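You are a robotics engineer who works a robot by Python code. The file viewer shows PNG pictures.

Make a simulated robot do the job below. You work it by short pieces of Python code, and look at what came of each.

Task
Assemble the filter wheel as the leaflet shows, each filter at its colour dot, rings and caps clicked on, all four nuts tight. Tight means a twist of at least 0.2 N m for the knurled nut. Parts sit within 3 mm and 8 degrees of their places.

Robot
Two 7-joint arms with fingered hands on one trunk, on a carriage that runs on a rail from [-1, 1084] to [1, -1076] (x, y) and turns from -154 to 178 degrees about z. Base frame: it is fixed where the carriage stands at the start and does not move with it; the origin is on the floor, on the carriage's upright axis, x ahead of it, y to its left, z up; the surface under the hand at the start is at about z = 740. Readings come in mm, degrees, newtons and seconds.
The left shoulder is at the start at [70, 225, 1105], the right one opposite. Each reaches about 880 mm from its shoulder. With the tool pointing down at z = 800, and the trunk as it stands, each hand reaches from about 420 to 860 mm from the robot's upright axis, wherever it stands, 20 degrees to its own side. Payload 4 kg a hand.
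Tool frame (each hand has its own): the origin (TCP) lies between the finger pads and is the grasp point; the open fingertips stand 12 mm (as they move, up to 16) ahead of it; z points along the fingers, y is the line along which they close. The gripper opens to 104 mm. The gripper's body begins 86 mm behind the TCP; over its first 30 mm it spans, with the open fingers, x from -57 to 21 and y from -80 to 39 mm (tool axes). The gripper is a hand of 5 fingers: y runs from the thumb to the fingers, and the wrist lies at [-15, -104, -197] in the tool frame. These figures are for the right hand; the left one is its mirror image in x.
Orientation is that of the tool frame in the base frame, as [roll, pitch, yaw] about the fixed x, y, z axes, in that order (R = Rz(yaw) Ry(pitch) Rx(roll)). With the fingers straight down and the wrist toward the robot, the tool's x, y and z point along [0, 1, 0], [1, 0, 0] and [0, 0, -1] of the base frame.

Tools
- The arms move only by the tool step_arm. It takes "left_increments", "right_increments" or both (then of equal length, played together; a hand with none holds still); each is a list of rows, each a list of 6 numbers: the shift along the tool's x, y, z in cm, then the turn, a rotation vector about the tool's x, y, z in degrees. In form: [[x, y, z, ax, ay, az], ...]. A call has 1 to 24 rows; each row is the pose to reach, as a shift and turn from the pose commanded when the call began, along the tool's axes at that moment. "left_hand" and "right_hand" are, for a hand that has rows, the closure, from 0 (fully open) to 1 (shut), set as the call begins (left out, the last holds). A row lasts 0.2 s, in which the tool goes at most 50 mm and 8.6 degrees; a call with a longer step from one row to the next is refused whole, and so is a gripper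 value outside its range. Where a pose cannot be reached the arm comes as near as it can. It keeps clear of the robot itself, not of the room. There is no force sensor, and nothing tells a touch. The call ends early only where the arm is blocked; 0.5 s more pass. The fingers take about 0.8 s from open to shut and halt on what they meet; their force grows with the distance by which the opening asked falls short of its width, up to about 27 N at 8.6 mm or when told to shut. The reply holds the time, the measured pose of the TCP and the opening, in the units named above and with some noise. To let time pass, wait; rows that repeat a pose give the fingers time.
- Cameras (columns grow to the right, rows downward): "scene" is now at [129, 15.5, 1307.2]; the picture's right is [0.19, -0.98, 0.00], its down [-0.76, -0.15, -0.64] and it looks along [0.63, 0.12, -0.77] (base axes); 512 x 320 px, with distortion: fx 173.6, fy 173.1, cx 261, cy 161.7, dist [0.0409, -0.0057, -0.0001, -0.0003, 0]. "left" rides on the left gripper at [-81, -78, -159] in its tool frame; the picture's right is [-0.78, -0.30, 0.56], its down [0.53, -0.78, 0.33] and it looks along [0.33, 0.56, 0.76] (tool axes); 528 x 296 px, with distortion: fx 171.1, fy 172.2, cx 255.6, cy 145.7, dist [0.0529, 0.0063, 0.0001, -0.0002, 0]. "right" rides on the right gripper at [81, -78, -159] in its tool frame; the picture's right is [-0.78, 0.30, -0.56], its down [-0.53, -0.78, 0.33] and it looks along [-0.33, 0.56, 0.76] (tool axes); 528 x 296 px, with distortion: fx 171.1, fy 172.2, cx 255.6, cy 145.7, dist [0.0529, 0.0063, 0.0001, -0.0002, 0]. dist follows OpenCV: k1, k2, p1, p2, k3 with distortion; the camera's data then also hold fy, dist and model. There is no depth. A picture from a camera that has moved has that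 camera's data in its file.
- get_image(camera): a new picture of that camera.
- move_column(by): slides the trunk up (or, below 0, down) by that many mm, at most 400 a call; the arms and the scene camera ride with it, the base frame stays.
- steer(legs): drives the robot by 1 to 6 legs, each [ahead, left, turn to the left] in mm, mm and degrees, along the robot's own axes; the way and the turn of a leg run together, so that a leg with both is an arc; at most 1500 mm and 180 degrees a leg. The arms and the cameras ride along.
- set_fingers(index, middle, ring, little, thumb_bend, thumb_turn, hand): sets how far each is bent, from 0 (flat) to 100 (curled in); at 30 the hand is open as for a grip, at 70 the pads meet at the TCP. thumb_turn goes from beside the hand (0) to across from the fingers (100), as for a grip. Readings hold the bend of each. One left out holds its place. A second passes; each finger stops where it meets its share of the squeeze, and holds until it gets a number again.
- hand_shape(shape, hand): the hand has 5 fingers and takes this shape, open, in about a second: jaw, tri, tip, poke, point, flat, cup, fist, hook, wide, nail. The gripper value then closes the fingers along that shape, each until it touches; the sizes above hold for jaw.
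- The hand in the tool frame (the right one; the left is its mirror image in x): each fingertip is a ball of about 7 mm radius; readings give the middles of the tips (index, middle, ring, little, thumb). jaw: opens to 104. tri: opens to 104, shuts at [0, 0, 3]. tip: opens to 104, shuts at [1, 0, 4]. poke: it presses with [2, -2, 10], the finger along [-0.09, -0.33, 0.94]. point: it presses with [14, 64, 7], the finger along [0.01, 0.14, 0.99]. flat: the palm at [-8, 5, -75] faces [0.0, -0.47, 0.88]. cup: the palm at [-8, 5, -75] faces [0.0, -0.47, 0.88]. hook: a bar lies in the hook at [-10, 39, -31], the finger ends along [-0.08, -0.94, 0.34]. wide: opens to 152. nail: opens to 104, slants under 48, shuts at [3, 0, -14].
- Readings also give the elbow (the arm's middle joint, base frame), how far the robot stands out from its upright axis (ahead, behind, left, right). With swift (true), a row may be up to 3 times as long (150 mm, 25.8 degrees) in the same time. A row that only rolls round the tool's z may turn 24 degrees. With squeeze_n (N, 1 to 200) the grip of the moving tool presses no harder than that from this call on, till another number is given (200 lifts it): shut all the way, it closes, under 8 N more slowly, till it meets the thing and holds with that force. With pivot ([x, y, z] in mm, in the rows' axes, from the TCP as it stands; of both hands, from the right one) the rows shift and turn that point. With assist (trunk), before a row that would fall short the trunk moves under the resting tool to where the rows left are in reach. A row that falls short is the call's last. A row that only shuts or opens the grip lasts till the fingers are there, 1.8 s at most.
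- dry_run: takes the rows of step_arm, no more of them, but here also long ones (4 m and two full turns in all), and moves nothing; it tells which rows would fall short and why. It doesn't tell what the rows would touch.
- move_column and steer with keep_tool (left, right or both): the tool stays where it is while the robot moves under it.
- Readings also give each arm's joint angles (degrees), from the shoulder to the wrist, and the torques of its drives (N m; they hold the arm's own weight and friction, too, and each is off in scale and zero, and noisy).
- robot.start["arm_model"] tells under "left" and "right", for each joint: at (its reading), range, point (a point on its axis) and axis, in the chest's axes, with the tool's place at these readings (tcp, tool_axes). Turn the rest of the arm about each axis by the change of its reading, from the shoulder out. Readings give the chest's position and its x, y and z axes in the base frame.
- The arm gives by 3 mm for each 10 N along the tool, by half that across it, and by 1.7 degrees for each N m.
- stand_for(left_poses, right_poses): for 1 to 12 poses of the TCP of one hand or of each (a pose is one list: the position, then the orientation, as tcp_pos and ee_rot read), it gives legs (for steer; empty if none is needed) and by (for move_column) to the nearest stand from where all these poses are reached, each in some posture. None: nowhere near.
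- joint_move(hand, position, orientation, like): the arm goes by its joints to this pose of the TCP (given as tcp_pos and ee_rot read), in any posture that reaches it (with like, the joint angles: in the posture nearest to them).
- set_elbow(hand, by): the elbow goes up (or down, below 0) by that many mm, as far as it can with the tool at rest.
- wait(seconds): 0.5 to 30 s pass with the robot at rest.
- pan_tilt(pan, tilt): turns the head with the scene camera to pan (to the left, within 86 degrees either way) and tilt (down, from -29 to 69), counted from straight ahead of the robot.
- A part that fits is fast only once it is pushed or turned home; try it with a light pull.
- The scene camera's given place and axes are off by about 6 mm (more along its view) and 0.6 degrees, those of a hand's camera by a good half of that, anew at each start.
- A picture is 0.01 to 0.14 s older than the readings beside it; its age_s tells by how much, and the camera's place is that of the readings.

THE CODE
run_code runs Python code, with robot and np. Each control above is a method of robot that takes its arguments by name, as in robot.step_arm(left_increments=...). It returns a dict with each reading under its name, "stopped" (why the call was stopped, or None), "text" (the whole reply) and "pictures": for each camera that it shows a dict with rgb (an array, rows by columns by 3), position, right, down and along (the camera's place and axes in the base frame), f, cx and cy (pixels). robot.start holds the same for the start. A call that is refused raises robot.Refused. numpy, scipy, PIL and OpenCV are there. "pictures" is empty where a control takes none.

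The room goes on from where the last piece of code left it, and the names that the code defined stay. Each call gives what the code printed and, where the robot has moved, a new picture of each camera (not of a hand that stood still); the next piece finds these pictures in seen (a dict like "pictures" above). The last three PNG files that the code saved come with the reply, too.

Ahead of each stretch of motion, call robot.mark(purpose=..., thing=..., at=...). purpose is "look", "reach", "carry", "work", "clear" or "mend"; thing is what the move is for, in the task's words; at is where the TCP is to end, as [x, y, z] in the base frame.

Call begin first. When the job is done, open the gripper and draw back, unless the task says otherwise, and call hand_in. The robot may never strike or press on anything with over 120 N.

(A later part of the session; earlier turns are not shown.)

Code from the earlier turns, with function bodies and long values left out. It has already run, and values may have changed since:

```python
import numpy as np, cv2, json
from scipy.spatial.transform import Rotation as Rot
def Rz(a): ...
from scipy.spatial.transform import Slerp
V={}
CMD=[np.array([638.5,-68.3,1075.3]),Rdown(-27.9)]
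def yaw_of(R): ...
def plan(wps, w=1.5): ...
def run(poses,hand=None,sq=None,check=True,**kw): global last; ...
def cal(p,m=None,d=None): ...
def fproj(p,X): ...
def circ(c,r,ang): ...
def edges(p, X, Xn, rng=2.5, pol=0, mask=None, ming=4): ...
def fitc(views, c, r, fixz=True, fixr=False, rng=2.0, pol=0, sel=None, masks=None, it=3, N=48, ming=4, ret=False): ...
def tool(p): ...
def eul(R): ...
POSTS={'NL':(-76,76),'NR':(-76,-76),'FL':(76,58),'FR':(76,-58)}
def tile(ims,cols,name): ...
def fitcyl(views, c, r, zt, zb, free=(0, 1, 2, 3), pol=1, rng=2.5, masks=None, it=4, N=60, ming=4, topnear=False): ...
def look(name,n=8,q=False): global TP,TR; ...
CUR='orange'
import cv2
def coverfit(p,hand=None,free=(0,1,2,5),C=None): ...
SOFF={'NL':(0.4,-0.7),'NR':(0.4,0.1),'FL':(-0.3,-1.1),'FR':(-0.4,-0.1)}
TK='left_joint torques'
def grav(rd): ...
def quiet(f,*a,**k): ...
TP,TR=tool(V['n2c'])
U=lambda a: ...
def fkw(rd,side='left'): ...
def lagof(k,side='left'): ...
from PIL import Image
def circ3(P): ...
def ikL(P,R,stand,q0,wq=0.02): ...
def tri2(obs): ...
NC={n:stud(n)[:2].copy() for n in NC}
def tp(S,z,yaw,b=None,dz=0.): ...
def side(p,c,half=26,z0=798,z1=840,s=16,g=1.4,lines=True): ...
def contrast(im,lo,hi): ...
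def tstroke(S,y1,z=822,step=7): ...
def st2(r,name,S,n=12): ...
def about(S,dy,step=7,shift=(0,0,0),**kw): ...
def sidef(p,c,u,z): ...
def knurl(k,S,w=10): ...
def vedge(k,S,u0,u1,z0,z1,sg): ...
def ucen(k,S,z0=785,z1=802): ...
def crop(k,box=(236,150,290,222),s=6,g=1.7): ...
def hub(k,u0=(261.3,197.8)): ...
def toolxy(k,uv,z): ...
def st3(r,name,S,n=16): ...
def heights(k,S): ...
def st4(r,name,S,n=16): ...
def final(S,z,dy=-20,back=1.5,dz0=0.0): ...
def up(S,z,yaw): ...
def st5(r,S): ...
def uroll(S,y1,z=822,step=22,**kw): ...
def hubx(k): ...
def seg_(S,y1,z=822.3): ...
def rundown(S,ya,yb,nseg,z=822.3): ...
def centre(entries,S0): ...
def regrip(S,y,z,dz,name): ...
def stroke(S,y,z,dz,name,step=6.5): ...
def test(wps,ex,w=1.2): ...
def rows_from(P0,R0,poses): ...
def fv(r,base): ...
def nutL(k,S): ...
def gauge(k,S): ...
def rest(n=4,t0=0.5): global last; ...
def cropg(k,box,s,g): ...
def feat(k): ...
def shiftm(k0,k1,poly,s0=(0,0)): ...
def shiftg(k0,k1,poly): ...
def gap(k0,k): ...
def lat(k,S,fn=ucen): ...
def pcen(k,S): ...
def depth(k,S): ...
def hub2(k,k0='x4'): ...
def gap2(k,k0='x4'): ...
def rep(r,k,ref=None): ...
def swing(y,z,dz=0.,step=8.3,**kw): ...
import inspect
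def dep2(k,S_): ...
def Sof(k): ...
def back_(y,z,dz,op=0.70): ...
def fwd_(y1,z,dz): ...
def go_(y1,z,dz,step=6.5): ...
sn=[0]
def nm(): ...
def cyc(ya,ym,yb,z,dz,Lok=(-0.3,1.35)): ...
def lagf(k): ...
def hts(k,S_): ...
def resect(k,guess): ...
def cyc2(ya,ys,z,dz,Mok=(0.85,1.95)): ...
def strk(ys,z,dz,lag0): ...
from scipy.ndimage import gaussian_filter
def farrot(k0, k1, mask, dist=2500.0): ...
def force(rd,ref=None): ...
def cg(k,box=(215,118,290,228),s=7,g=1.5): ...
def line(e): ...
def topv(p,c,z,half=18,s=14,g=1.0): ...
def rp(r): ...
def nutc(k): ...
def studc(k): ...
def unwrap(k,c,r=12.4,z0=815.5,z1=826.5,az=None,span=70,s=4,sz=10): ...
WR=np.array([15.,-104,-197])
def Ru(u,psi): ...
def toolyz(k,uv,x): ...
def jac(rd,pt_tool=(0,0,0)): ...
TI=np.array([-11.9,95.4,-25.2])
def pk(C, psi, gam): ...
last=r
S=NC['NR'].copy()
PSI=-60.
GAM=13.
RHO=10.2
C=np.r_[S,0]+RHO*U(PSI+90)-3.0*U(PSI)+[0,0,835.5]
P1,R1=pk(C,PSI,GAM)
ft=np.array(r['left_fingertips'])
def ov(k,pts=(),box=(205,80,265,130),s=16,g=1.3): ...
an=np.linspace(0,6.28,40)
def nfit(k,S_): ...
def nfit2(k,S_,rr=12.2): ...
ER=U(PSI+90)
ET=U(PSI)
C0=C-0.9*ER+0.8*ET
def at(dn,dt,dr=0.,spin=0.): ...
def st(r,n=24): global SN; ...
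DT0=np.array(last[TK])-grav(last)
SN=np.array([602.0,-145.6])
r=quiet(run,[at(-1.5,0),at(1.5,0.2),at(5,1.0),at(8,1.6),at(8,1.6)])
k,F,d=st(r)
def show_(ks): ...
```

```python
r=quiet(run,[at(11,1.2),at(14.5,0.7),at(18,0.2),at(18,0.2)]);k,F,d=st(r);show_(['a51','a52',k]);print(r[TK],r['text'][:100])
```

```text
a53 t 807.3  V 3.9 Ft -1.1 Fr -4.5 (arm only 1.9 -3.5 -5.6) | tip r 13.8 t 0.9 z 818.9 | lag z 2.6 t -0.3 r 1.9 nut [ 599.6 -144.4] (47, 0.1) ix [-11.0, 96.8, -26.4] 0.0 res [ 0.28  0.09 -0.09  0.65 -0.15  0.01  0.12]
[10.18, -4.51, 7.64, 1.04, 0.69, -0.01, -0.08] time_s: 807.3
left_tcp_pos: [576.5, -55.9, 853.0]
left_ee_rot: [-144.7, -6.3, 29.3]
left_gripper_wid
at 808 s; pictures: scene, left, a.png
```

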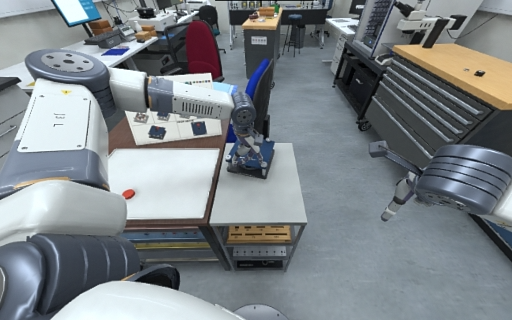

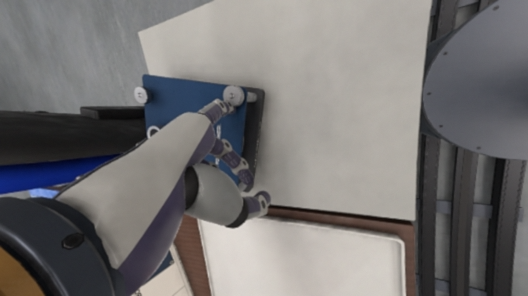

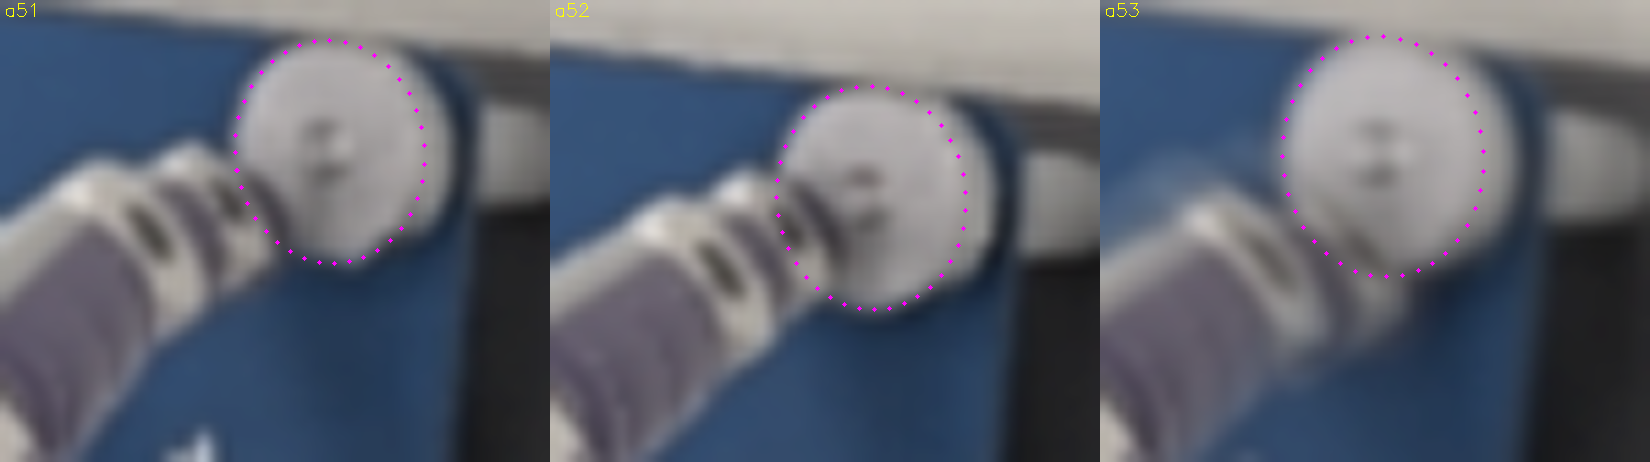

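```python
k=nm();p=look(k,24,q=True);print(nfit2(k,SN),TP,last['text'])
tile([crop(k_,(190,70,270,140),8,1.3) for k_ in ('a52','a53',k)],3,'a.png')
```

```text
(array([ 602.65, -145.17]), (46, 0.16)) [574.86 -52.73 852.62] time_s: 807.3
left_tcp_pos: [576.5, -55.9, 853.0]
left_ee_rot: [-144.7, -6.3, 29.3]
left_gripper_width: 107.3
left_shape: fingers
left_bend: [0.0, 70.0, 100.0, 100.0, 49.0, 100.0]
left_fingertips: [[-11.0, 96.8, -26.4], [11.1, 7.9, 4.5], [25.1, -9.4, -63.7], [35.7, -9.2, -66.6], [0.3, -21.2, 3.7]]
left_joint angles: [110.0, 54.0, -124.5, 103.4, 90.6, -69.8, 14.0]
left_joint torques: [10.18, -4.51, 7.64, 1.04, 0.69, -0.01, -0.08]
left_elbow: [470.6, 195.7, 1179.8]
right_tcp_pos: [367.3, -468.1, 940.3]
right_ee_rot: [-179.8, 0.0, 41.9]
right_gripper_width: 104.1
right_shape: tri
right_bend: [30.0, 30.0, 95.0, 96.0, 30.0, 97.0]
right_fingertips: [[9.0, 59.4, 4.0], [-8.9, 59.1, 4.5], [-25.7, -7.5, -54.4], [-36.2, -9.4, -62.2], [0.7, -58.9, 2.7]]
right_joint angles: [84.4, 41.7, -80.2, 126.3, -126.7, 104.6, -82.8]
right_joint torques: [13.78, 2.05, 6.68, 0.18, -0.59, 0.2, 0.05]
right_elbow: [93.4, -654.4, 1097.8]
left joints allow a turn about the tool's z of: [120.0, -140.0]
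trunk travel left (down, up): [-613.0, 327.0]
robot x, y, heading: [0.3, -113.9, -27.7]
stands out: [667.0, 773.0, 1308.0, 1108.0]
chest position: [0.7, -110.6, 1119.9]
chest axes: [[0.8843, -0.467, -0.0004], [0.467, 0.8843, -0.0003], [0.0005, 0.0001, 1.0]]
head pan, tilt: [28.0, 46.0]
at 809 s; pictures: a.png
```

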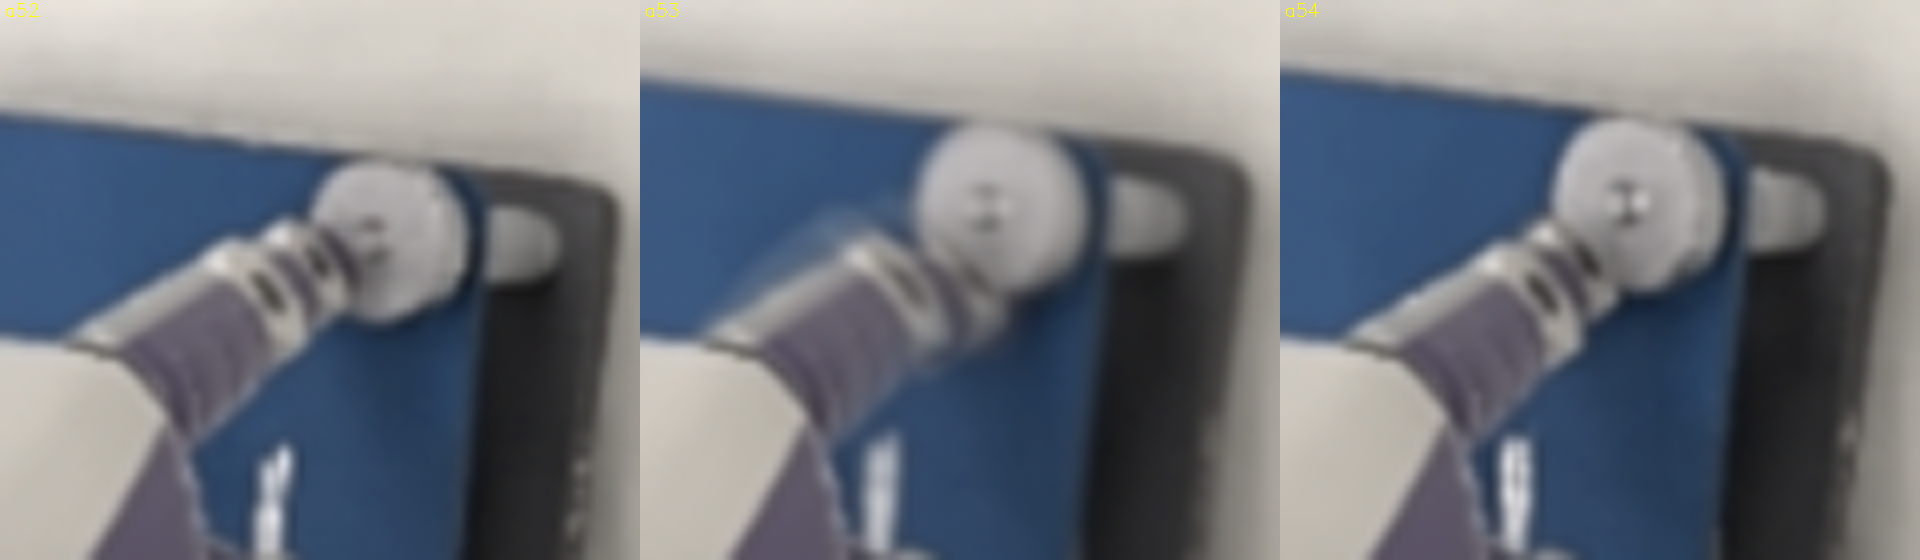

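```python
robot.mark(purpose='mend',thing='near-right knurled nut',at=[float(v) for v in at(-6,-2)[0]])
fr=[robot.get_image(camera='left')['pictures']['left']['rgb'] for i in range(6)]
r=quiet(run,[at(12,0,2.5),at(3,-1,3),at(-6,-2,1),at(-6,-2,0)]);k,F,d=st(r)
tile([cv2.resize(f[80:135,195:260],None,fx=6,fy=6,interpolation=cv2.INTER_CUBIC) for f in fr]+[crop(k,(195,80,260,135),6,1.0)],4,'a.png')
```

```text
a55 t 810.4  V -0.4 Ft -0.3 Fr -0.5 (arm only -2.3 -2.8 -0.8) | tip r 9.0 t -4.6 z 836.5 | lag z 0.8 t -0.6 r -0.3 nut [ 602.7 -146.2] (44, 0.15) ix [-12.5, 96.5, -23.8] 0.0 res [ 0.27  0.42 -0.12  0.29 -0.08  0.05 -0.06]
at 810 s; pictures: scene, left, a.png
```

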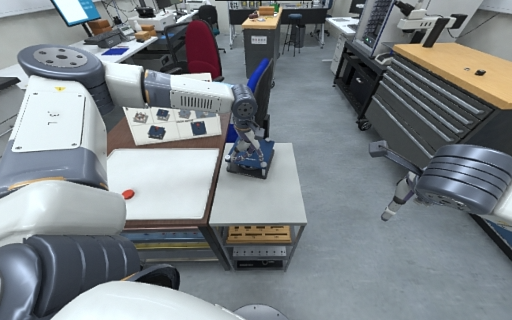

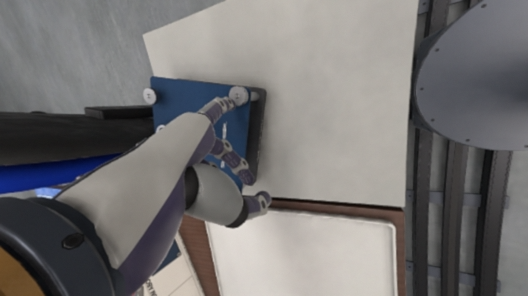

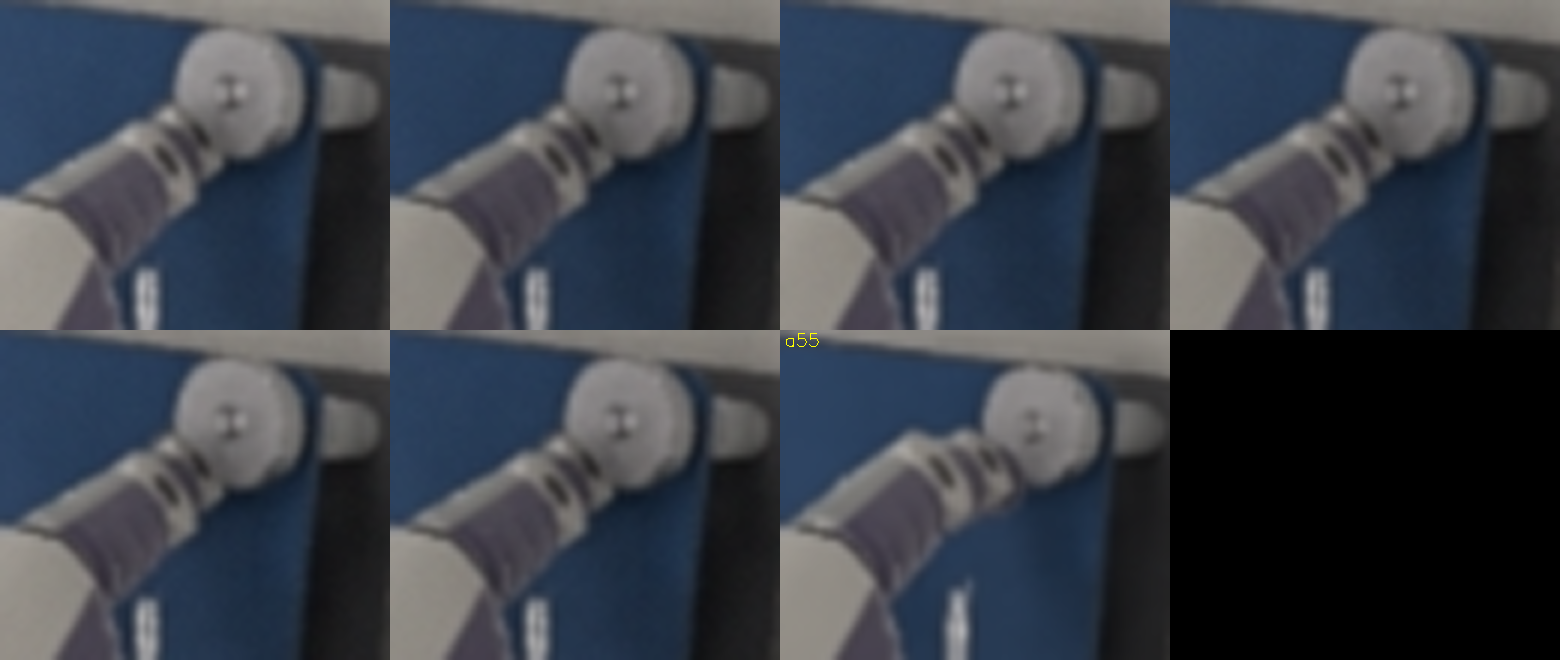

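```python
def ribs(k,S_,n=30,span=38,zr=(818,823),off=0):
    p=cal(V[k]);cc,w=pcen(k,S_);d=S_-p['position'][:2];d/=np.linalg.norm(d);c=S_+cc*np.array([d[1],-d[0]])
    hb=vedge(k,S_,cc-4,cc+4,813.5,819.5,1)[0];a0=np.degrees(np.arctan2(-d[1],-d[0]))
    # fit in the picture's own pixels: smooth part + rib wave
    A=np.radians(np.arange(a0+off-span,a0+off+span+.1,0.5));Z=np.arange(hb+1.8,hb+6.9,0.25);AA,ZZ=np.meshgrid(A,Z)
    X=np.c_[c[0]+12.3*np.cos(AA).ravel(),c[1]+12.3*np.sin(AA).ravel(),ZZ.ravel()];uv=fproj(p,X);ui=np.round(uv).astype(int);dd=np.linalg.norm(uv-ui,axis=1)
    best={}
    for i in np.argsort(-dd):best[tuple(ui[i])]=i
    idx=np.array([i for i in best.values() if dd[i]<0.25]);g=V[k]['rgb'].astype(float).mean(2)[ui[idx,1],ui[idx,0]];a=AA.ravel()[idx];z=ZZ.ravel()[idx]-Z.mean();an_=(a-A.mean())/np.radians(span)
    B=np.c_[np.cos(n*a),np.sin(n*a),np.ones(len(a)),an_,an_**2,an_**3,an_**4,z,z*z,z*an_];x=np.linalg.lstsq(B,g,rcond=None)[0];e=np.std(B@x-g)
    ph=np.degrees(np.arctan2(x[1],x[0]))/n
    return ph%(360/n),np.hypot(x[0],x[1]),e*np.sqrt(2/len(a)),a0
Sn=np.array([605.2,-149.4]);Sf=np.array([756.6,-167.6])
for k,S_ in [('a%d'%i,Sn) for i in range(19,36)]+[('a%d'%i,Sf) for i in range(7,19)]:
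    o=[ribs(k,S_,n) for n in (28,30,32)];y=yaw_of(V[k]['cmd'][1])
    print(k,'yaw %4.0f'%y,'phase %.1f (minus yaw %.1f) amp %.2f +- %.2f'%(o[1][0],(o[1][0]-y)%12,o[1][1],o[1][2]),[round(q[1],2) for q in o])
```

```text
a19 yaw  -52 phase 5.5 (minus yaw 9.5) amp 0.94 +- 0.19 [np.float64(0.92), np.float64(0.94), np.float64(0.62)]
a20 yaw  -52 phase 2.6 (minus yaw 6.6) amp 0.76 +- 0.48 [np.float64(0.93), np.float64(0.76), np.float64(0.53)]
a21 yaw  -52 phase 0.1 (minus yaw 4.1) amp 1.22 +- 0.66 [np.float64(1.39), np.float64(1.22), np.float64(1.23)]
a22 yaw  -97 phase 3.7 (minus yaw 4.7) amp 1.13 +- 0.81 [np.float64(1.8), np.float64(1.13), np.float64(1.26)]
a23 yaw -140 phase 8.1 (minus yaw 4.1) amp 1.70 +- 1.09 [np.float64(2.12), np.float64(1.7), np.float64(0.86)]
a24 yaw  -54 phase 4.6 (minus yaw 10.6) amp 0.60 +- 0.99 [np.float64(0.25), np.float64(0.6), np.float64(0.77)]
a25 yaw  -74 phase 11.1 (minus yaw 1.1) amp 1.52 +- 1.11 [np.float64(2.21), np.float64(1.52), np.float64(1.03)]
a26 yaw  -96 phase 2.7 (minus yaw 2.7) amp 0.16 +- 0.69 [np.float64(0.65), np.float64(0.16), np.float64(0.14)]
a27 yaw -118 phase 10.0 (minus yaw 8.0) amp 0.77 +- 1.39 [np.float64(2.33), np.float64(0.77), np.float64(1.75)]
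a28 yaw -140 phase 4.5 (minus yaw 0.5) amp 0.87 +- 0.80 [np.float64(1.68), np.float64(0.87), np.float64(0.76)]
a29 yaw  -54 phase 4.7 (minus yaw 10.7) amp 1.73 +- 0.95 [np.float64(2.84), np.float64(1.73), np.float64(1.08)]
a30 yaw  -80 phase 0.3 (minus yaw 8.3) amp 1.35 +- 1.05 [np.float64(2.64), np.float64(1.35), np.float64(1.21)]
a31 yaw -110 phase 2.5 (minus yaw 4.5) amp 0.32 +- 1.46 [np.float64(1.82), np.float64(0.32), np.float64(1.03)]
a32 yaw  -96 phase 7.2 (minus yaw 7.2) amp 1.23 +- 0.88 [np.float64(1.72), np.float64(1.23), np.float64(0.27)]
a33 yaw -112 phase 1.8 (minus yaw 5.8) amp 0.76 +- 0.92 [np.float64(1.02), np.float64(0.76), np.float64(0.99)]
a34 yaw -131 phase 10.9 (minus yaw 9.9) amp 0.20 +- 1.16 [np.float64(1.42), np.float64(0.2), np.float64(0.62)]
a35 yaw -131 phase 3.9 (minus yaw 2.9) amp 0.94 +- 0.96 [np.float64(0.99), np.float64(0.94), np.float64(1.06)]
a7 yaw  -10 phase 6.9 (minus yaw 4.9) amp 0.48 +- 0.42 [np.float64(0.51), np.float64(0.48), np.float64(0.53)]
a8 yaw  -30 phase 5.7 (minus yaw 11.7) amp 0.47 +- 0.37 [np.float64(0.31), np.float64(0.47), np.float64(0.52)]
a9 yaw  -52 phase 10.6 (minus yaw 2.6) amp 0.51 +- 0.30 [np.float64(0.57), np.float64(0.51), np.float64(0.46)]
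a10 yaw  -10 phase 8.7 (minus yaw 6.7) amp 0.78 +- 0.25 [np.float64(1.08), np.float64(0.78), np.float64(0.16)]
a11 yaw  -30 phase 4.5 (minus yaw 10.5) amp 0.55 +- 0.49 [np.float64(0.38), np.float64(0.55), np.float64(0.59)]
a12 yaw  -52 phase 7.2 (minus yaw 11.2) amp 0.54 +- 0.40 [np.float64(0.55), np.float64(0.54), np.float64(0.39)]
a13 yaw  -10 phase 3.6 (minus yaw 1.6) amp 1.19 +- 0.51 [np.float64(1.29), np.float64(1.19), np.float64(1.03)]
a14 yaw  -30 phase 8.1 (minus yaw 2.1) amp 0.82 +- 0.39 [np.float64(1.05), np.float64(0.82), np.float64(0.44)]
a15 yaw  -42 phase 10.0 (minus yaw 4.0) amp 0.16 +- 0.44 [np.float64(0.14), np.float64(0.16), np.float64(0.36)]
a16 yaw  -12 phase 4.7 (minus yaw 4.7) amp 0.49 +- 0.23 [np.float64(0.41), np.float64(0.49), np.float64(0.35)]
a17 yaw  -32 phase 8.1 (minus yaw 4.1) amp 0.30 +- 2.28 [np.float64(0.67), np.float64(0.3), np.float64(1.24)]
a18 yaw  -32 phase 9.6 (minus yaw 5.6) amp 1.10 +- 0.45 [np.float64(1.4), np.float64(1.1), np.float64(0.82)]
at 810 s; pictures: none, as the robot has not moved
```

```python
S=np.array([602.3,-146.2])
robot.mark(purpose='reach',thing='near-right knurled nut',at=[float(v) for v in up(S,822.5,-98)[0]])
P0,R0=CMD[0].copy(),CMD[1].copy();Pm,Rm=up(S,880,-85);sl=Slerp([0,1],Rot.from_matrix([R0,Rm]))
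r=quiet(run,plan([(P0+[0,0,24],R0,14),((P0+Pm)/2+[0,0,28],sl(0.45).as_matrix(),30)]))
r=robot.hand_shape(shape='tip',hand='left');last=r;print(r['left_fingertips'])
P1,R1=up(S,846,-98)
r=quiet(run,plan([(Pm,Rm,30),(P1,R1,16)]),0.66,200);k=nm();p=look(k,24,q=True);print(r['left_fingertips'],r['left_joint angles'])
x,info=fitc([p],np.r_[S,824.6],12.2,fixr=True,pol=-1,rng=3,sel=lambda p_,X,c:((X[:,:2]-c[:2])@((c[:2]-p_['position'][:2])/np.linalg.norm(c[:2]-p_['position'][:2]))>-2));print(x,info,TP-CMD[0],np.array(r['left_tcp_pos'])-CMD[0])
Image.fromarray(ov(k,[(circ(x[:3],12.2,an),(255,0,255))],(230,140,310,220),10)).save('a.png')
```

```text
[[-0.4, 59.2, 2.7], [8.7, -4.3, -46.6], [25.2, -7.2, -56.5], [36.0, -7.5, -61.5], [-0.1, -59.2, 2.0]]
[[-0.8, 24.8, 4.0], [8.7, -4.3, -46.6], [24.5, -7.5, -54.9], [36.0, -7.5, -61.5], [0.0, -24.7, 2.8]] [93.0, 59.6, -106.0, 93.6, 118.8, -48.9, -49.8]
[ 603.34 -146.3   824.6    12.2 ] (12, 0.06) [1.64 0.64 0.95] [ 0.61 -0.38  1.3 ]
at 815 s; pictures: scene, left, a.png
```

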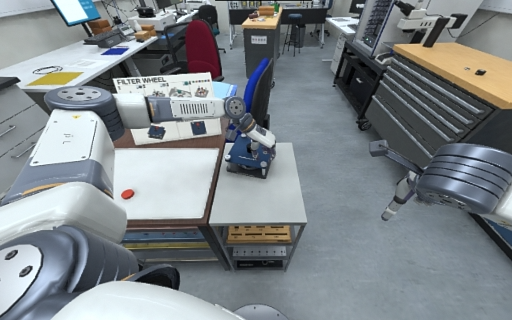

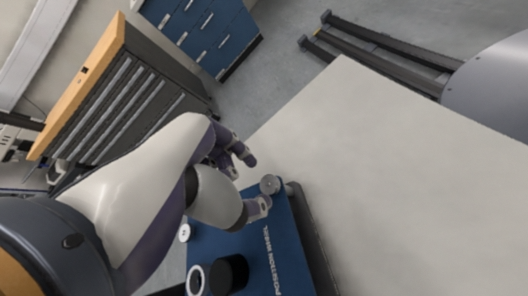

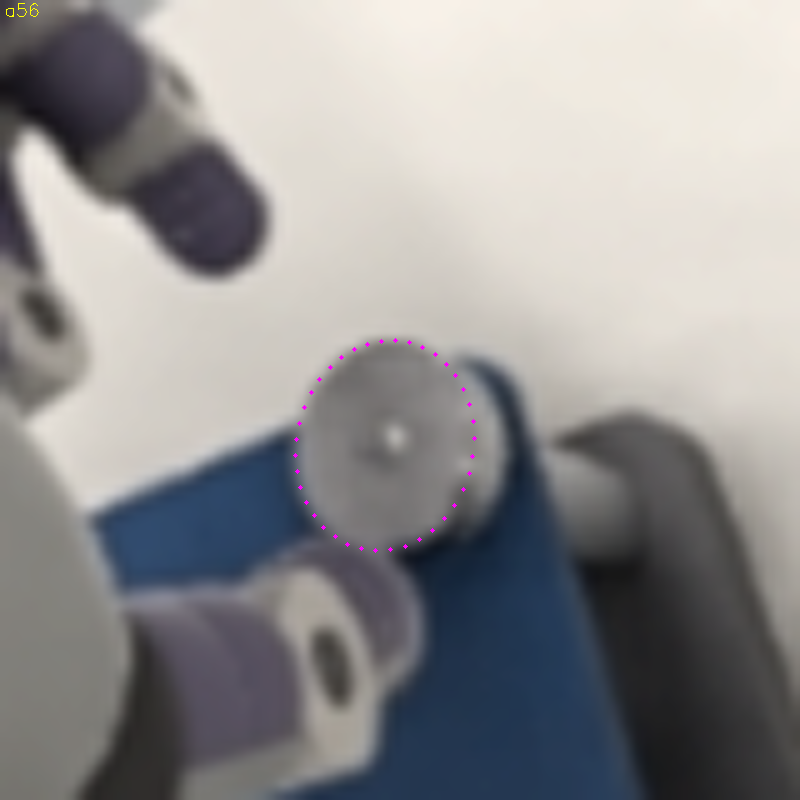

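```python
S=np.array([602.4,-146.7]);NC['NR']=S.copy()
r=quiet(run,[up(S,836,-98),up(S,826,-98),up(S,822,-98),up(S,822,-98)]);k=nm();look(k,64,q=True)
def ribph(k,n=30,lo=-35,hi=15):
    c,x,info=nutc(k);p=cal(V[k]);d=p['position'][:2]-x[:2];a0=np.degrees(np.arctan2(d[1],d[0]))
    im,A,Z=unwrap(k,x,az=a0,span=70);h=im-gaussian_filter(im,(0,24));pr=h[(Z>817.5)&(Z<824)].mean(0);m=(A>a0+lo)&(A<a0+hi)
    z=(pr[m]*np.hanning(m.sum())*np.exp(1j*n*np.radians(A[m]))).sum()*4/m.sum()
    o=np.repeat(np.clip(128+h*5,0,255).astype(np.uint8)[...,None],3,2).copy();cv2.putText(o,k,(2,14),0,0.5,(255,255,0),1)
    for a in np.arange(-360,360,12):
        if A[0]<a<A[-1]:xx=int((a-A[0])*4);cv2.line(o,(xx,100),(xx,110),(255,0,255),1)
    return (np.degrees(np.angle(z))/n)%12,abs(z),a0,o
def baseyaw(k):
    p=cal(V[k]);c=nutc(k)[1];C_=(np.r_[c[:2],811]-Rz(-15)@np.r_[np.array(POSTS[CUR])+SOFF[CUR],0],Rz(-15));P,R,info,e=coverfit(p,C=C_);return eul(R)[2],info
CUR='NR';ims=[]
for k_ in ('a43','a44','a45','a46','a47',k):
    o=ribph(k_);ims.append(o[3]);print(k_,'phase %.1f amp %.1f cam az %.0f'%o[:3],baseyaw(k_),nutc(k_)[0].round(1))
tile(ims,2,'a.png')
```

```text
a43 phase 9.4 amp 2.7 cam az 147 (np.float64(-14.717651754156174), (27, 0.057)) [-2.6 -0.6  0.3]
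a44 phase 8.0 amp 3.1 cam az 141 (np.float64(-15.242704934391734), (42, 0.093)) [-3.5 -0.6  0.2]
a45 phase 8.5 amp 3.0 cam az 135 (np.float64(-14.945147705418542), (65, 0.073)) [-2.7 -0.7  0.2]
a46 phase 9.4 amp 3.0 cam az 130 (np.float64(-15.052155331107539), (47, 0.085)) [-1.6 -0.7  0.7]
a47 phase 9.2 amp 2.2 cam az 123 (np.float64(-15.276485092862561), (33, 0.101)) [-2.2 -1.   0.2]
a57 phase 0.5 amp 2.9 cam az 130 (np.float64(-14.564215106372911), (49, 0.093)) [-3.  -0.9  0.6]
at 816 s; pictures: scene, left, a.png
```

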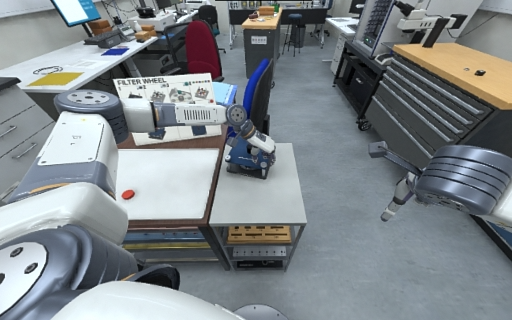

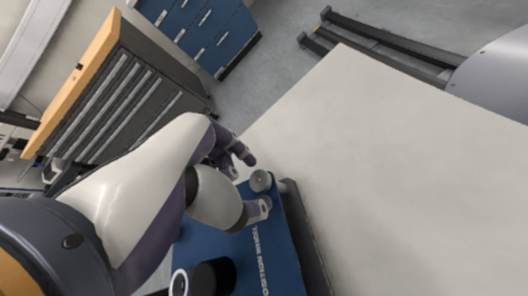

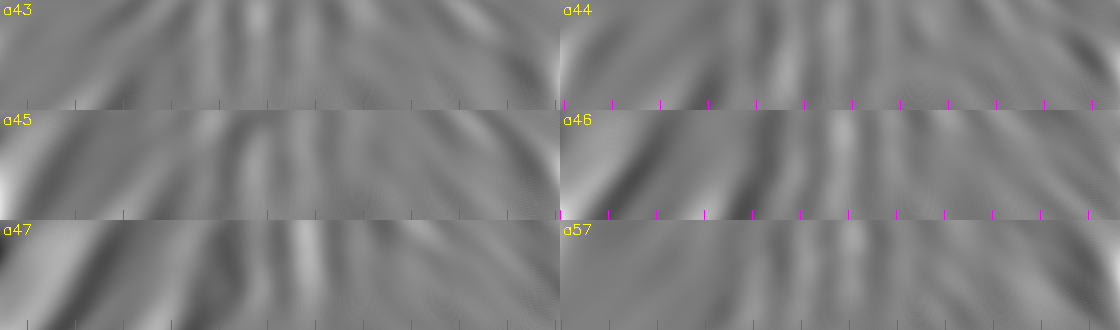

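```python
def nutc2(k,S_):
    p=cal(V[k]);T,R_=tool(V[k]);ft=np.array(V[k]['read']['left_fingertips']);m=np.zeros((296,528),np.uint8)
    for j,back in ((0,(0,9,-12)),(4,(0,-7,-20))):
        a=fproj(p,np.array([T+R_@ft[j],T+R_@(ft[j]+back)]));cv2.line(m,tuple(np.round(a[0]).astype(int)),tuple(np.round(a[1]).astype(int)),1,19)
    x,info,e=fitcyl([p],S_,12.2,824.3,816.8,free=(0,1),pol=0,masks=[m>0],N=90,ming=7,rng=3);return x,info,np.concatenate(e)
def ribph(k,S_,n=30,lo=-32,hi=12):
    x,info,e=nutc2(k,S_);p=cal(V[k]);d=p['position'][:2]-x[:2];a0=np.degrees(np.arctan2(d[1],d[0]))
    im,A,Z=unwrap(k,x,az=a0,span=70);h=im-gaussian_filter(im,(0,24));pr=h[(Z>817.5)&(Z<824)].mean(0);m=(A>a0+lo)&(A<a0+hi)
    z=(pr[m]*np.hanning(m.sum())*np.exp(1j*n*np.radians(A[m]))).sum()*4/m.sum()
    c=np.round(fproj(p,np.r_[x[:2],822][None])[0]).astype(int);box=(c[0]-17,c[1]-17,c[0]+17,c[1]+17);o=crop(k,box,15,1.6).copy()
    for q in e:cv2.circle(o,(int((q[0]-box[0]+0.5)*15),int((q[1]-box[1]+0.5)*15)),1,(255,255,0),-1)
    ph=(np.degrees(np.angle(z))/n)%12
    for q in fproj(p,np.r_[circ(np.r_[x[:2],824.3],12.2,an)]):cv2.circle(o,(int((q[0]-box[0]+0.5)*15),int((q[1]-box[1]+0.5)*15)),1,(255,0,255),-1)
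    return ph,abs(z),a0,o,x[:2].round(2),info
ims=[]
for k_ in ('a43','a44','a45','a46','a47','a57'):
    o=ribph(k_,nutc(k_)[1][:2]);ims.append(o[3]);print(k_,'phase %.1f amp %.1f cam az %.0f'%o[:3],o[4],o[5],nutc(k_)[1][:2].round(2))
tile(ims,3,'a.png')
```

```text
a43 phase 10.5 amp 2.6 cam az 147 [ 602.79 -146.39] (47, 0.14) [ 602.88 -146.71]
a44 phase 8.7 amp 3.1 cam az 141 [ 602.74 -144.6 ] (48, 0.12) [ 602.79 -144.83]
a45 phase 9.0 amp 3.1 cam az 135 [ 601.3  -143.99] (47, 0.08) [ 601.25 -144.08]
a46 phase 9.0 amp 3.2 cam az 130 [ 602.25 -145.5 ] (42, 0.14) [ 602.3  -145.38]
a47 phase 8.0 amp 2.6 cam az 123 [ 602.65 -144.81] (40, 0.07) [ 602.61 -144.41]
a57 phase 1.8 amp 2.9 cam az 130 [ 602.22 -145.34] (69, 0.1) [ 601.98 -145.5 ]
at 816 s; pictures: a.png
```

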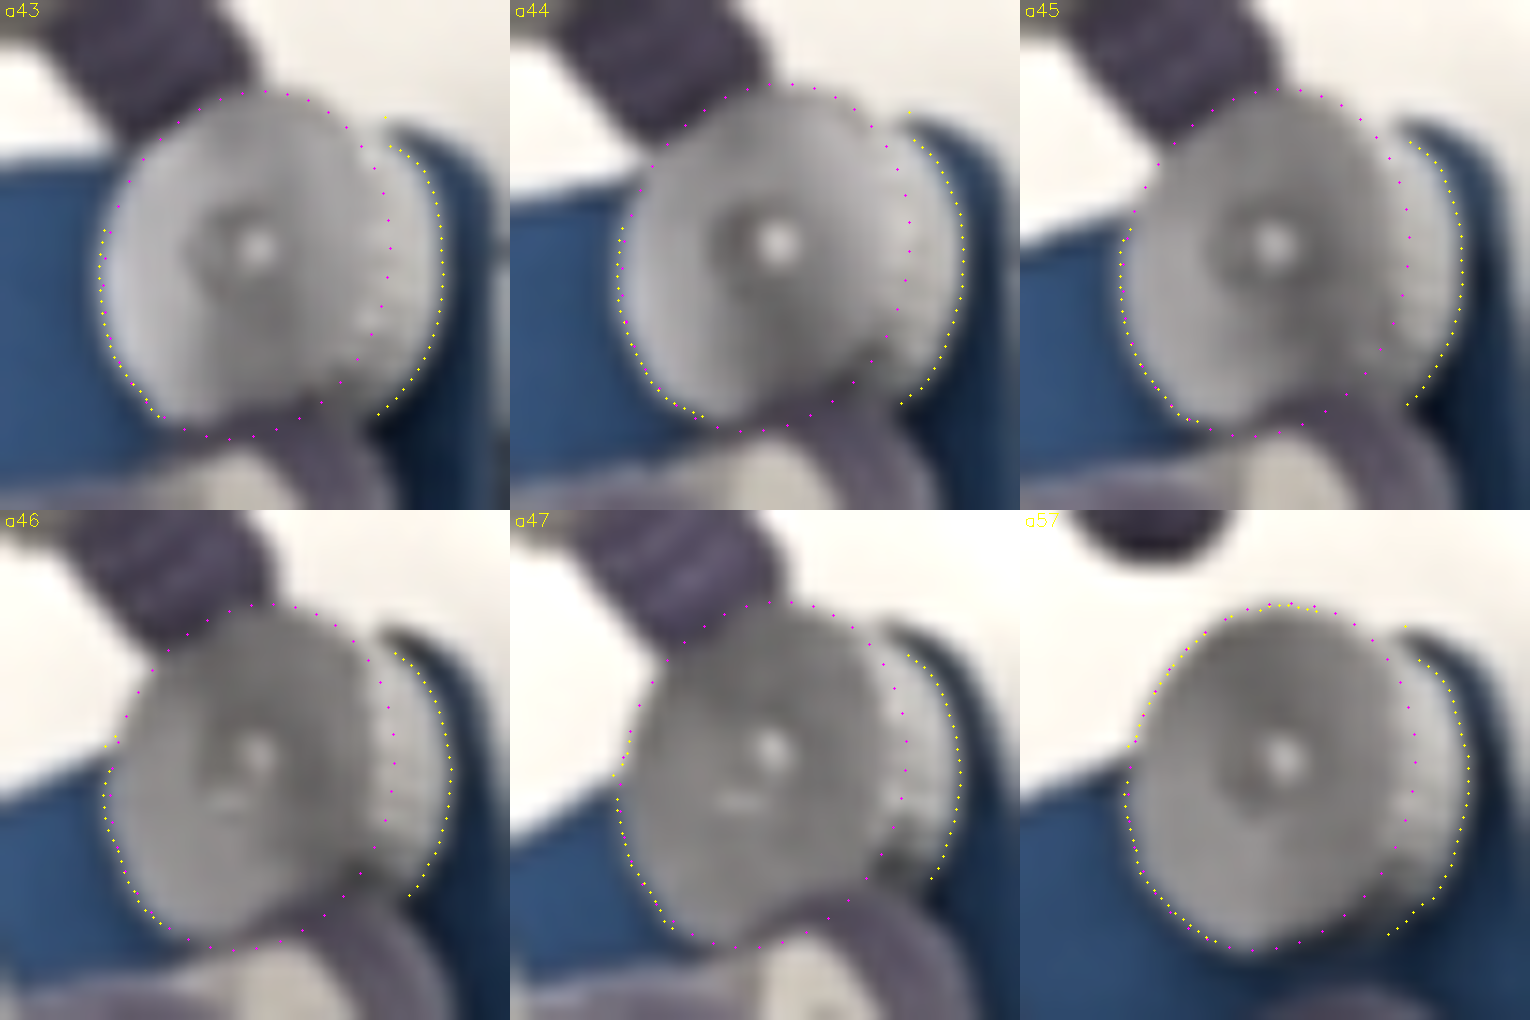

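```python
BT=68;S=np.array([602.0,-146.0])
P0,R0=CMD[0].copy(),CMD[1].copy();P1,R1=tp(S,822,-122,dz=0.3);sl=Slerp([0,1],Rot.from_matrix([R0,R1]));c0=P0+R0@[-0.2,-0.8,3.4];c1=P1+R1@[-0.2,-0.8,3.4]
fs=np.r_[0.07,np.linspace(0.17,0.93,8),1.0];ps=[]
for f in fs:
    R_=sl(f).as_matrix();ps.append((c0+(c1-c0)*f+[0,0,2.5*np.sin(np.pi*f)]-R_@[-0.2,-0.8,3.4],R_))
r=quiet(run,ps+[ps[-1]]);k=nm();rep(r,k);print(np.round(dep2(k,S),2));RB=r
tile([crop(k_,(226,140,306,230),6,1.5) for k_ in ('a27',k)],3,'a.png')
```

```text
t 818.2 yaw -122 w 35.3 lag fwd 0.0 y -1.6 z 0.4 ix [-0.8, 24.8, 4.0] th [0.0, -24.7, 2.8] tipz 822.4
     a58 post lat -1.5 w 13.3 L 0.23  L-mid 0.18  d 49.5
[-1.52 13.25  0.23  8.35 -5.98 -0.96]
at 818 s; pictures: scene, left, a.png
```

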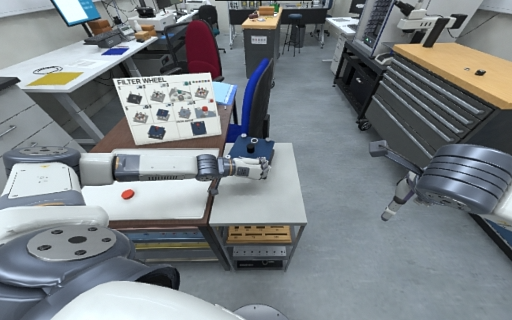

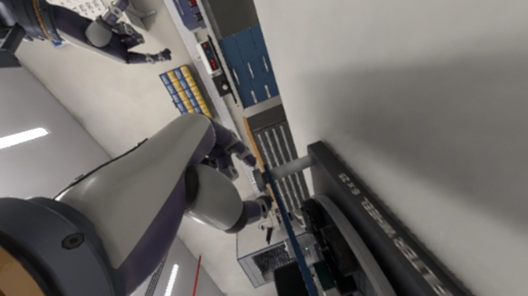

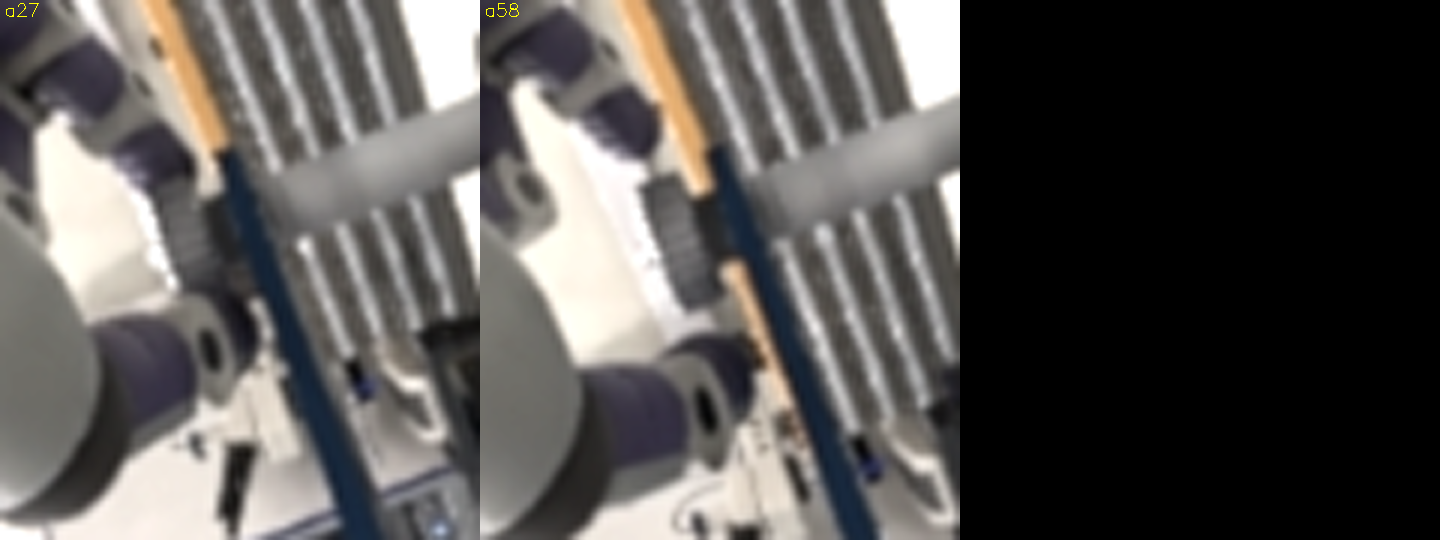

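```python
def tq(y,dy=0.,df=0.,z=822.,dz=-0.4):
    P_,R_=tp(S,z,y,dz=dz);return P_+dy*U(y)+df*U(y+90),R_
def rq(r,ref):
    k=nm();look(k,16,q=True);y=yaw_of(CMD[1]);F=CMD[1]@force(r,ref)[0];lag=(np.array(r['left_tcp_pos'])+TP)/2-CMD[0];q=dep2(k,S);h=hub2(k)-hub2('x4');ft=np.array(r['left_fingertips'])
    print('%s t %.1f yaw %.0f w %.1f | push y %.1f fwd %.1f down %.1f | lag y %.1f fwd %.1f z %.1f | post %.1f L %.2f ix %.2f hub %.2f %.2f gap %.2f'%(k,r['time_s'],y,r['left_gripper_width'],-F@U(y),-F@U(y+90),F[2],lag@U(y),lag@U(y+90),lag[2],q[0],q[2],q[3],h[0],h[1],q[3]-h[1]),ft[0].tolist(),ft[4].tolist());return k
def sk(n=3):tile([crop('a%d'%i,(226,140,306,230),5,1.6) for i in range(sn[0]-n+1,sn[0]+1)],4,'a.png')
robot.mark(purpose='work',thing='near-right knurled nut',at=[float(v) for v in tq(-143,8,4)[0]])
r=quiet(run,[tq(-122)],0.9,9,check=False);rq(r,RB)
r=quiet(run,[tq(-122),tq(-122),tq(-122,2),tq(-122,4),tq(-122,6),tq(-122,6)],1.0,200,check=False);rq(r,RB);sk(3)
```

```text
a59 t 819.4 yaw -122 w 18.3 | push y -1.1 fwd -4.7 down -1.3 | lag y -1.5 fwd 0.8 z 0.6 | post -1.4 L 0.92 ix 0.63 hub 0.39 -2.26 gap 2.89 [-0.7, 16.0, 4.5] [-0.2, -18.3, 2.8]
a60 t 820.7 yaw -122 w 17.2 | push y 6.5 fwd -5.6 down 1.3 | lag y -5.0 fwd 1.5 z 1.4 | post 1.0 L 0.40 ix -0.45 hub 0.82 -1.10 gap 0.66 [-0.9, 14.2, 2.5] [-0.2, -18.3, 2.8]
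at 821 s; pictures: scene, left, a.png
```

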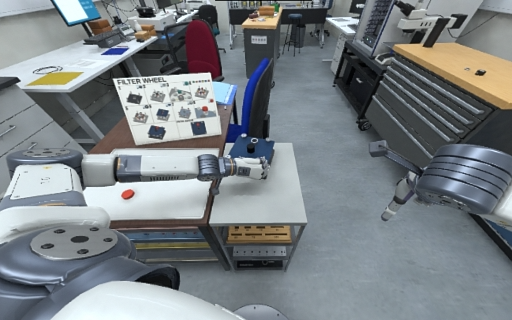

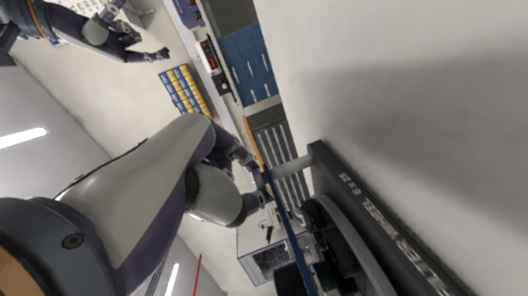

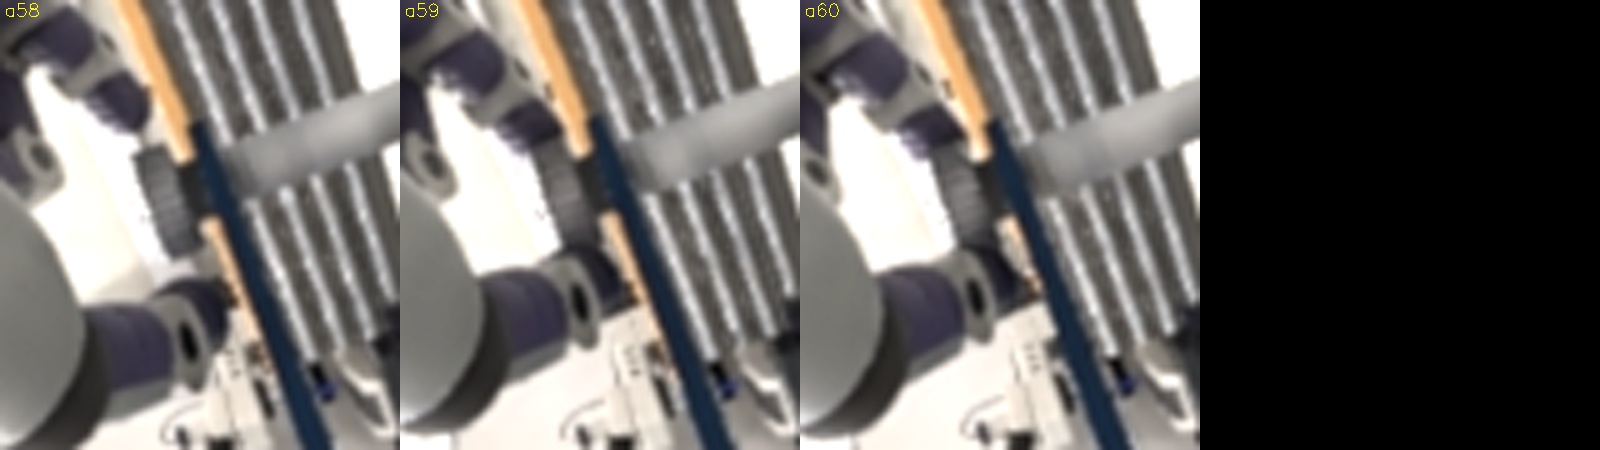

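```python
r=quiet(run,[tq(-122,8.5,0.5),tq(-122,11,1),tq(-122,11,1)],1.0,200,check=False);rq(r,RB);sk(3);print(r['left_bend'],V['a60']['read']['left_bend'])
```

```text
a61 t 821.4 yaw -122 w 17.2 | push y 10.4 fwd -4.7 down 1.7 | lag y -7.8 fwd 2.6 z -0.8 | post -0.1 L -1.46 ix -2.05 hub 0.98 -2.64 gap 0.59 [-0.1, 10.8, 3.1] [-0.1, -20.2, 3.3]
[68.0, 100.0, 100.0, 100.0, 62.0, 100.0] [65.0, 100.0, 100.0, 100.0, 62.0, 100.0]
at 821 s; pictures: scene, left, a.png
```

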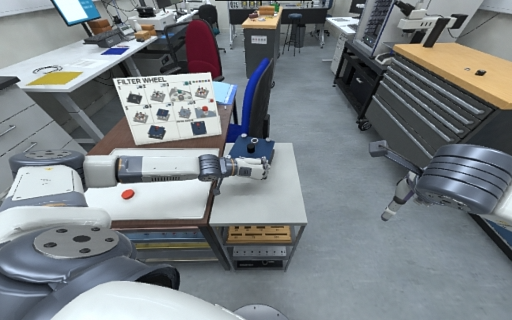

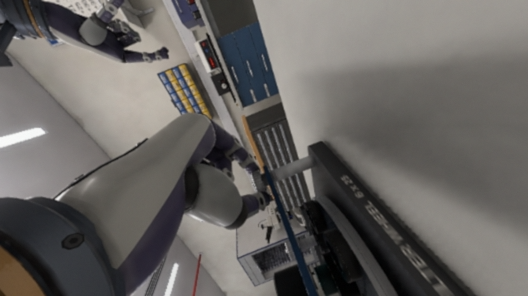

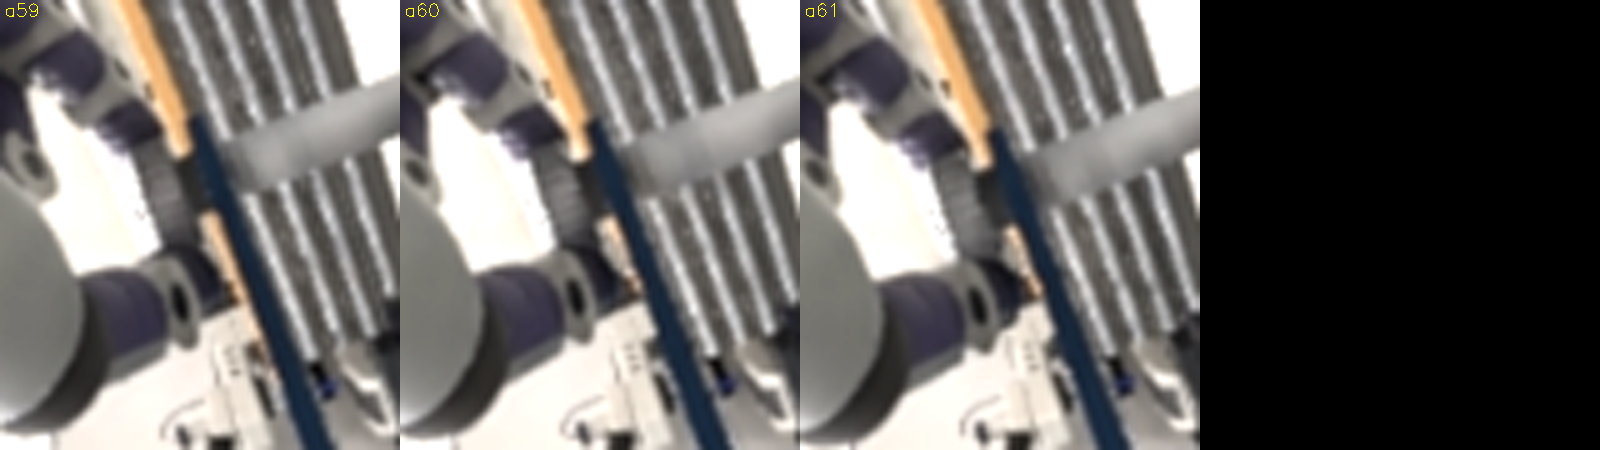

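```python
r=quiet(run,[tq(-124,11,2.2),tq(-127,11,3.5),tq(-131,11,4.5),tq(-131,11,4.5)],check=False);rq(r,RB);sk(2);print(force(r,V['a35']['read'])[0].round(1))
```

```text
a62 t 822.7 yaw -131 w 16.9 | push y 9.1 fwd -10.1 down 0.4 | lag y -8.9 fwd 3.4 z 0.3 | post -0.7 L 0.14 ix -3.44 hub 0.77 -2.12 gap -1.33 [-1.1, 9.8, 1.6] [-0.1, -19.4, 3.0]
[ 2.8 -5.5 13.5]
at 823 s; pictures: scene, left, a.png
```

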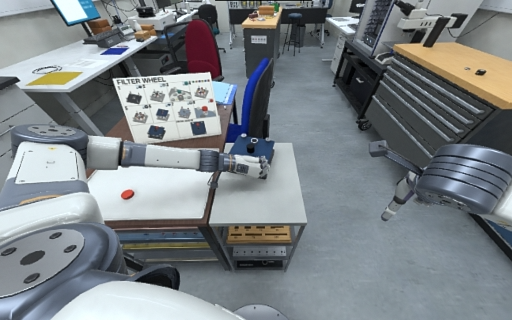

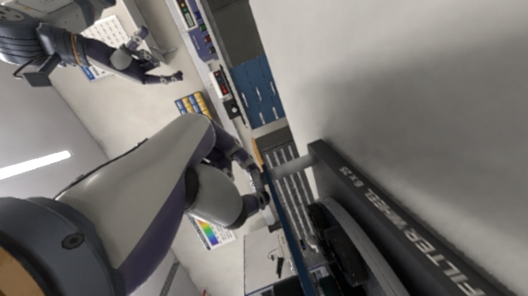

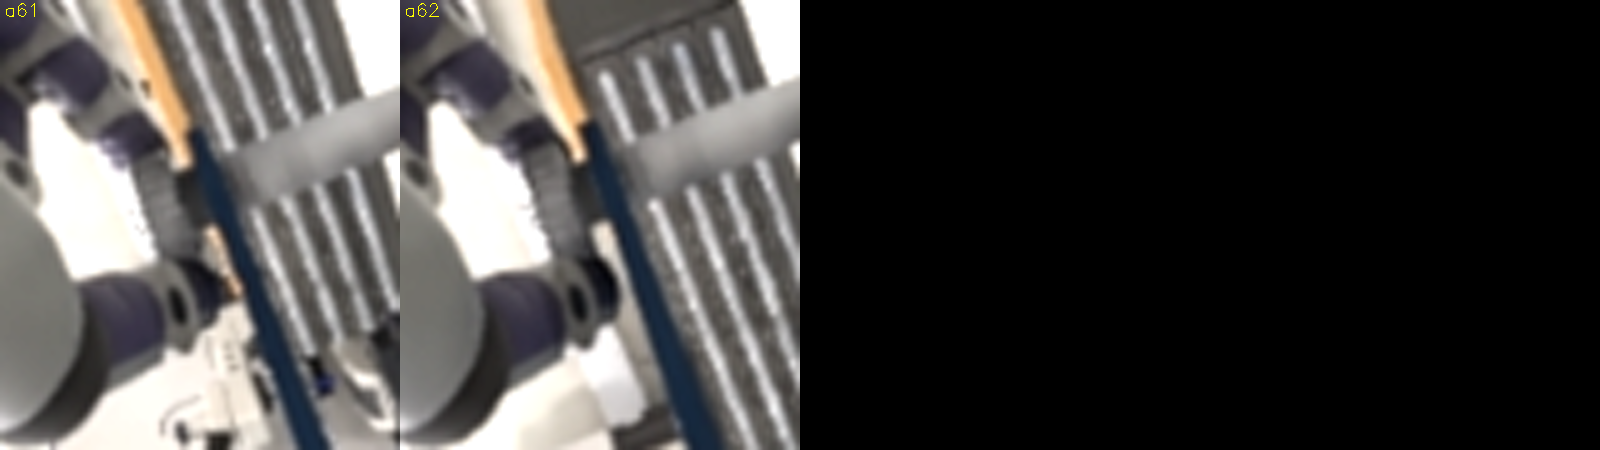

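```python
r=quiet(run,[tq(-131,5,2),tq(-131,0,0),tq(-124,0,-1.5),tq(-117,0,-1.5),tq(-117,0,-1.5)],0.68,200,check=False);rq(r,RB)
r=quiet(run,[tq(-117,0,-1.5)],0.9,9,check=False);RB2=r;rq(r,RB2);sk(2)
```

```text
a63 t 824.6 yaw -117 w 33.2 | push y 0.6 fwd 0.1 down 0.5 | lag y -1.3 fwd 0.5 z 0.8 | post -1.7 L -0.25 ix 7.53 hub 5.87 -6.06 gap 13.59 [0.5, 24.5, 3.4] [1.1, -24.4, 3.0]
a64 t 825.6 yaw -117 w 18.9 | push y 0.0 fwd 0.0 down 0.0 | lag y -1.1 fwd 0.3 z 1.0 | post -1.4 L -0.26 ix 0.75 hub 0.17 -2.51 gap 3.27 [-0.7, 17.1, 4.5] [-0.5, -19.6, 3.3]
at 826 s; pictures: scene, left, a.png
```

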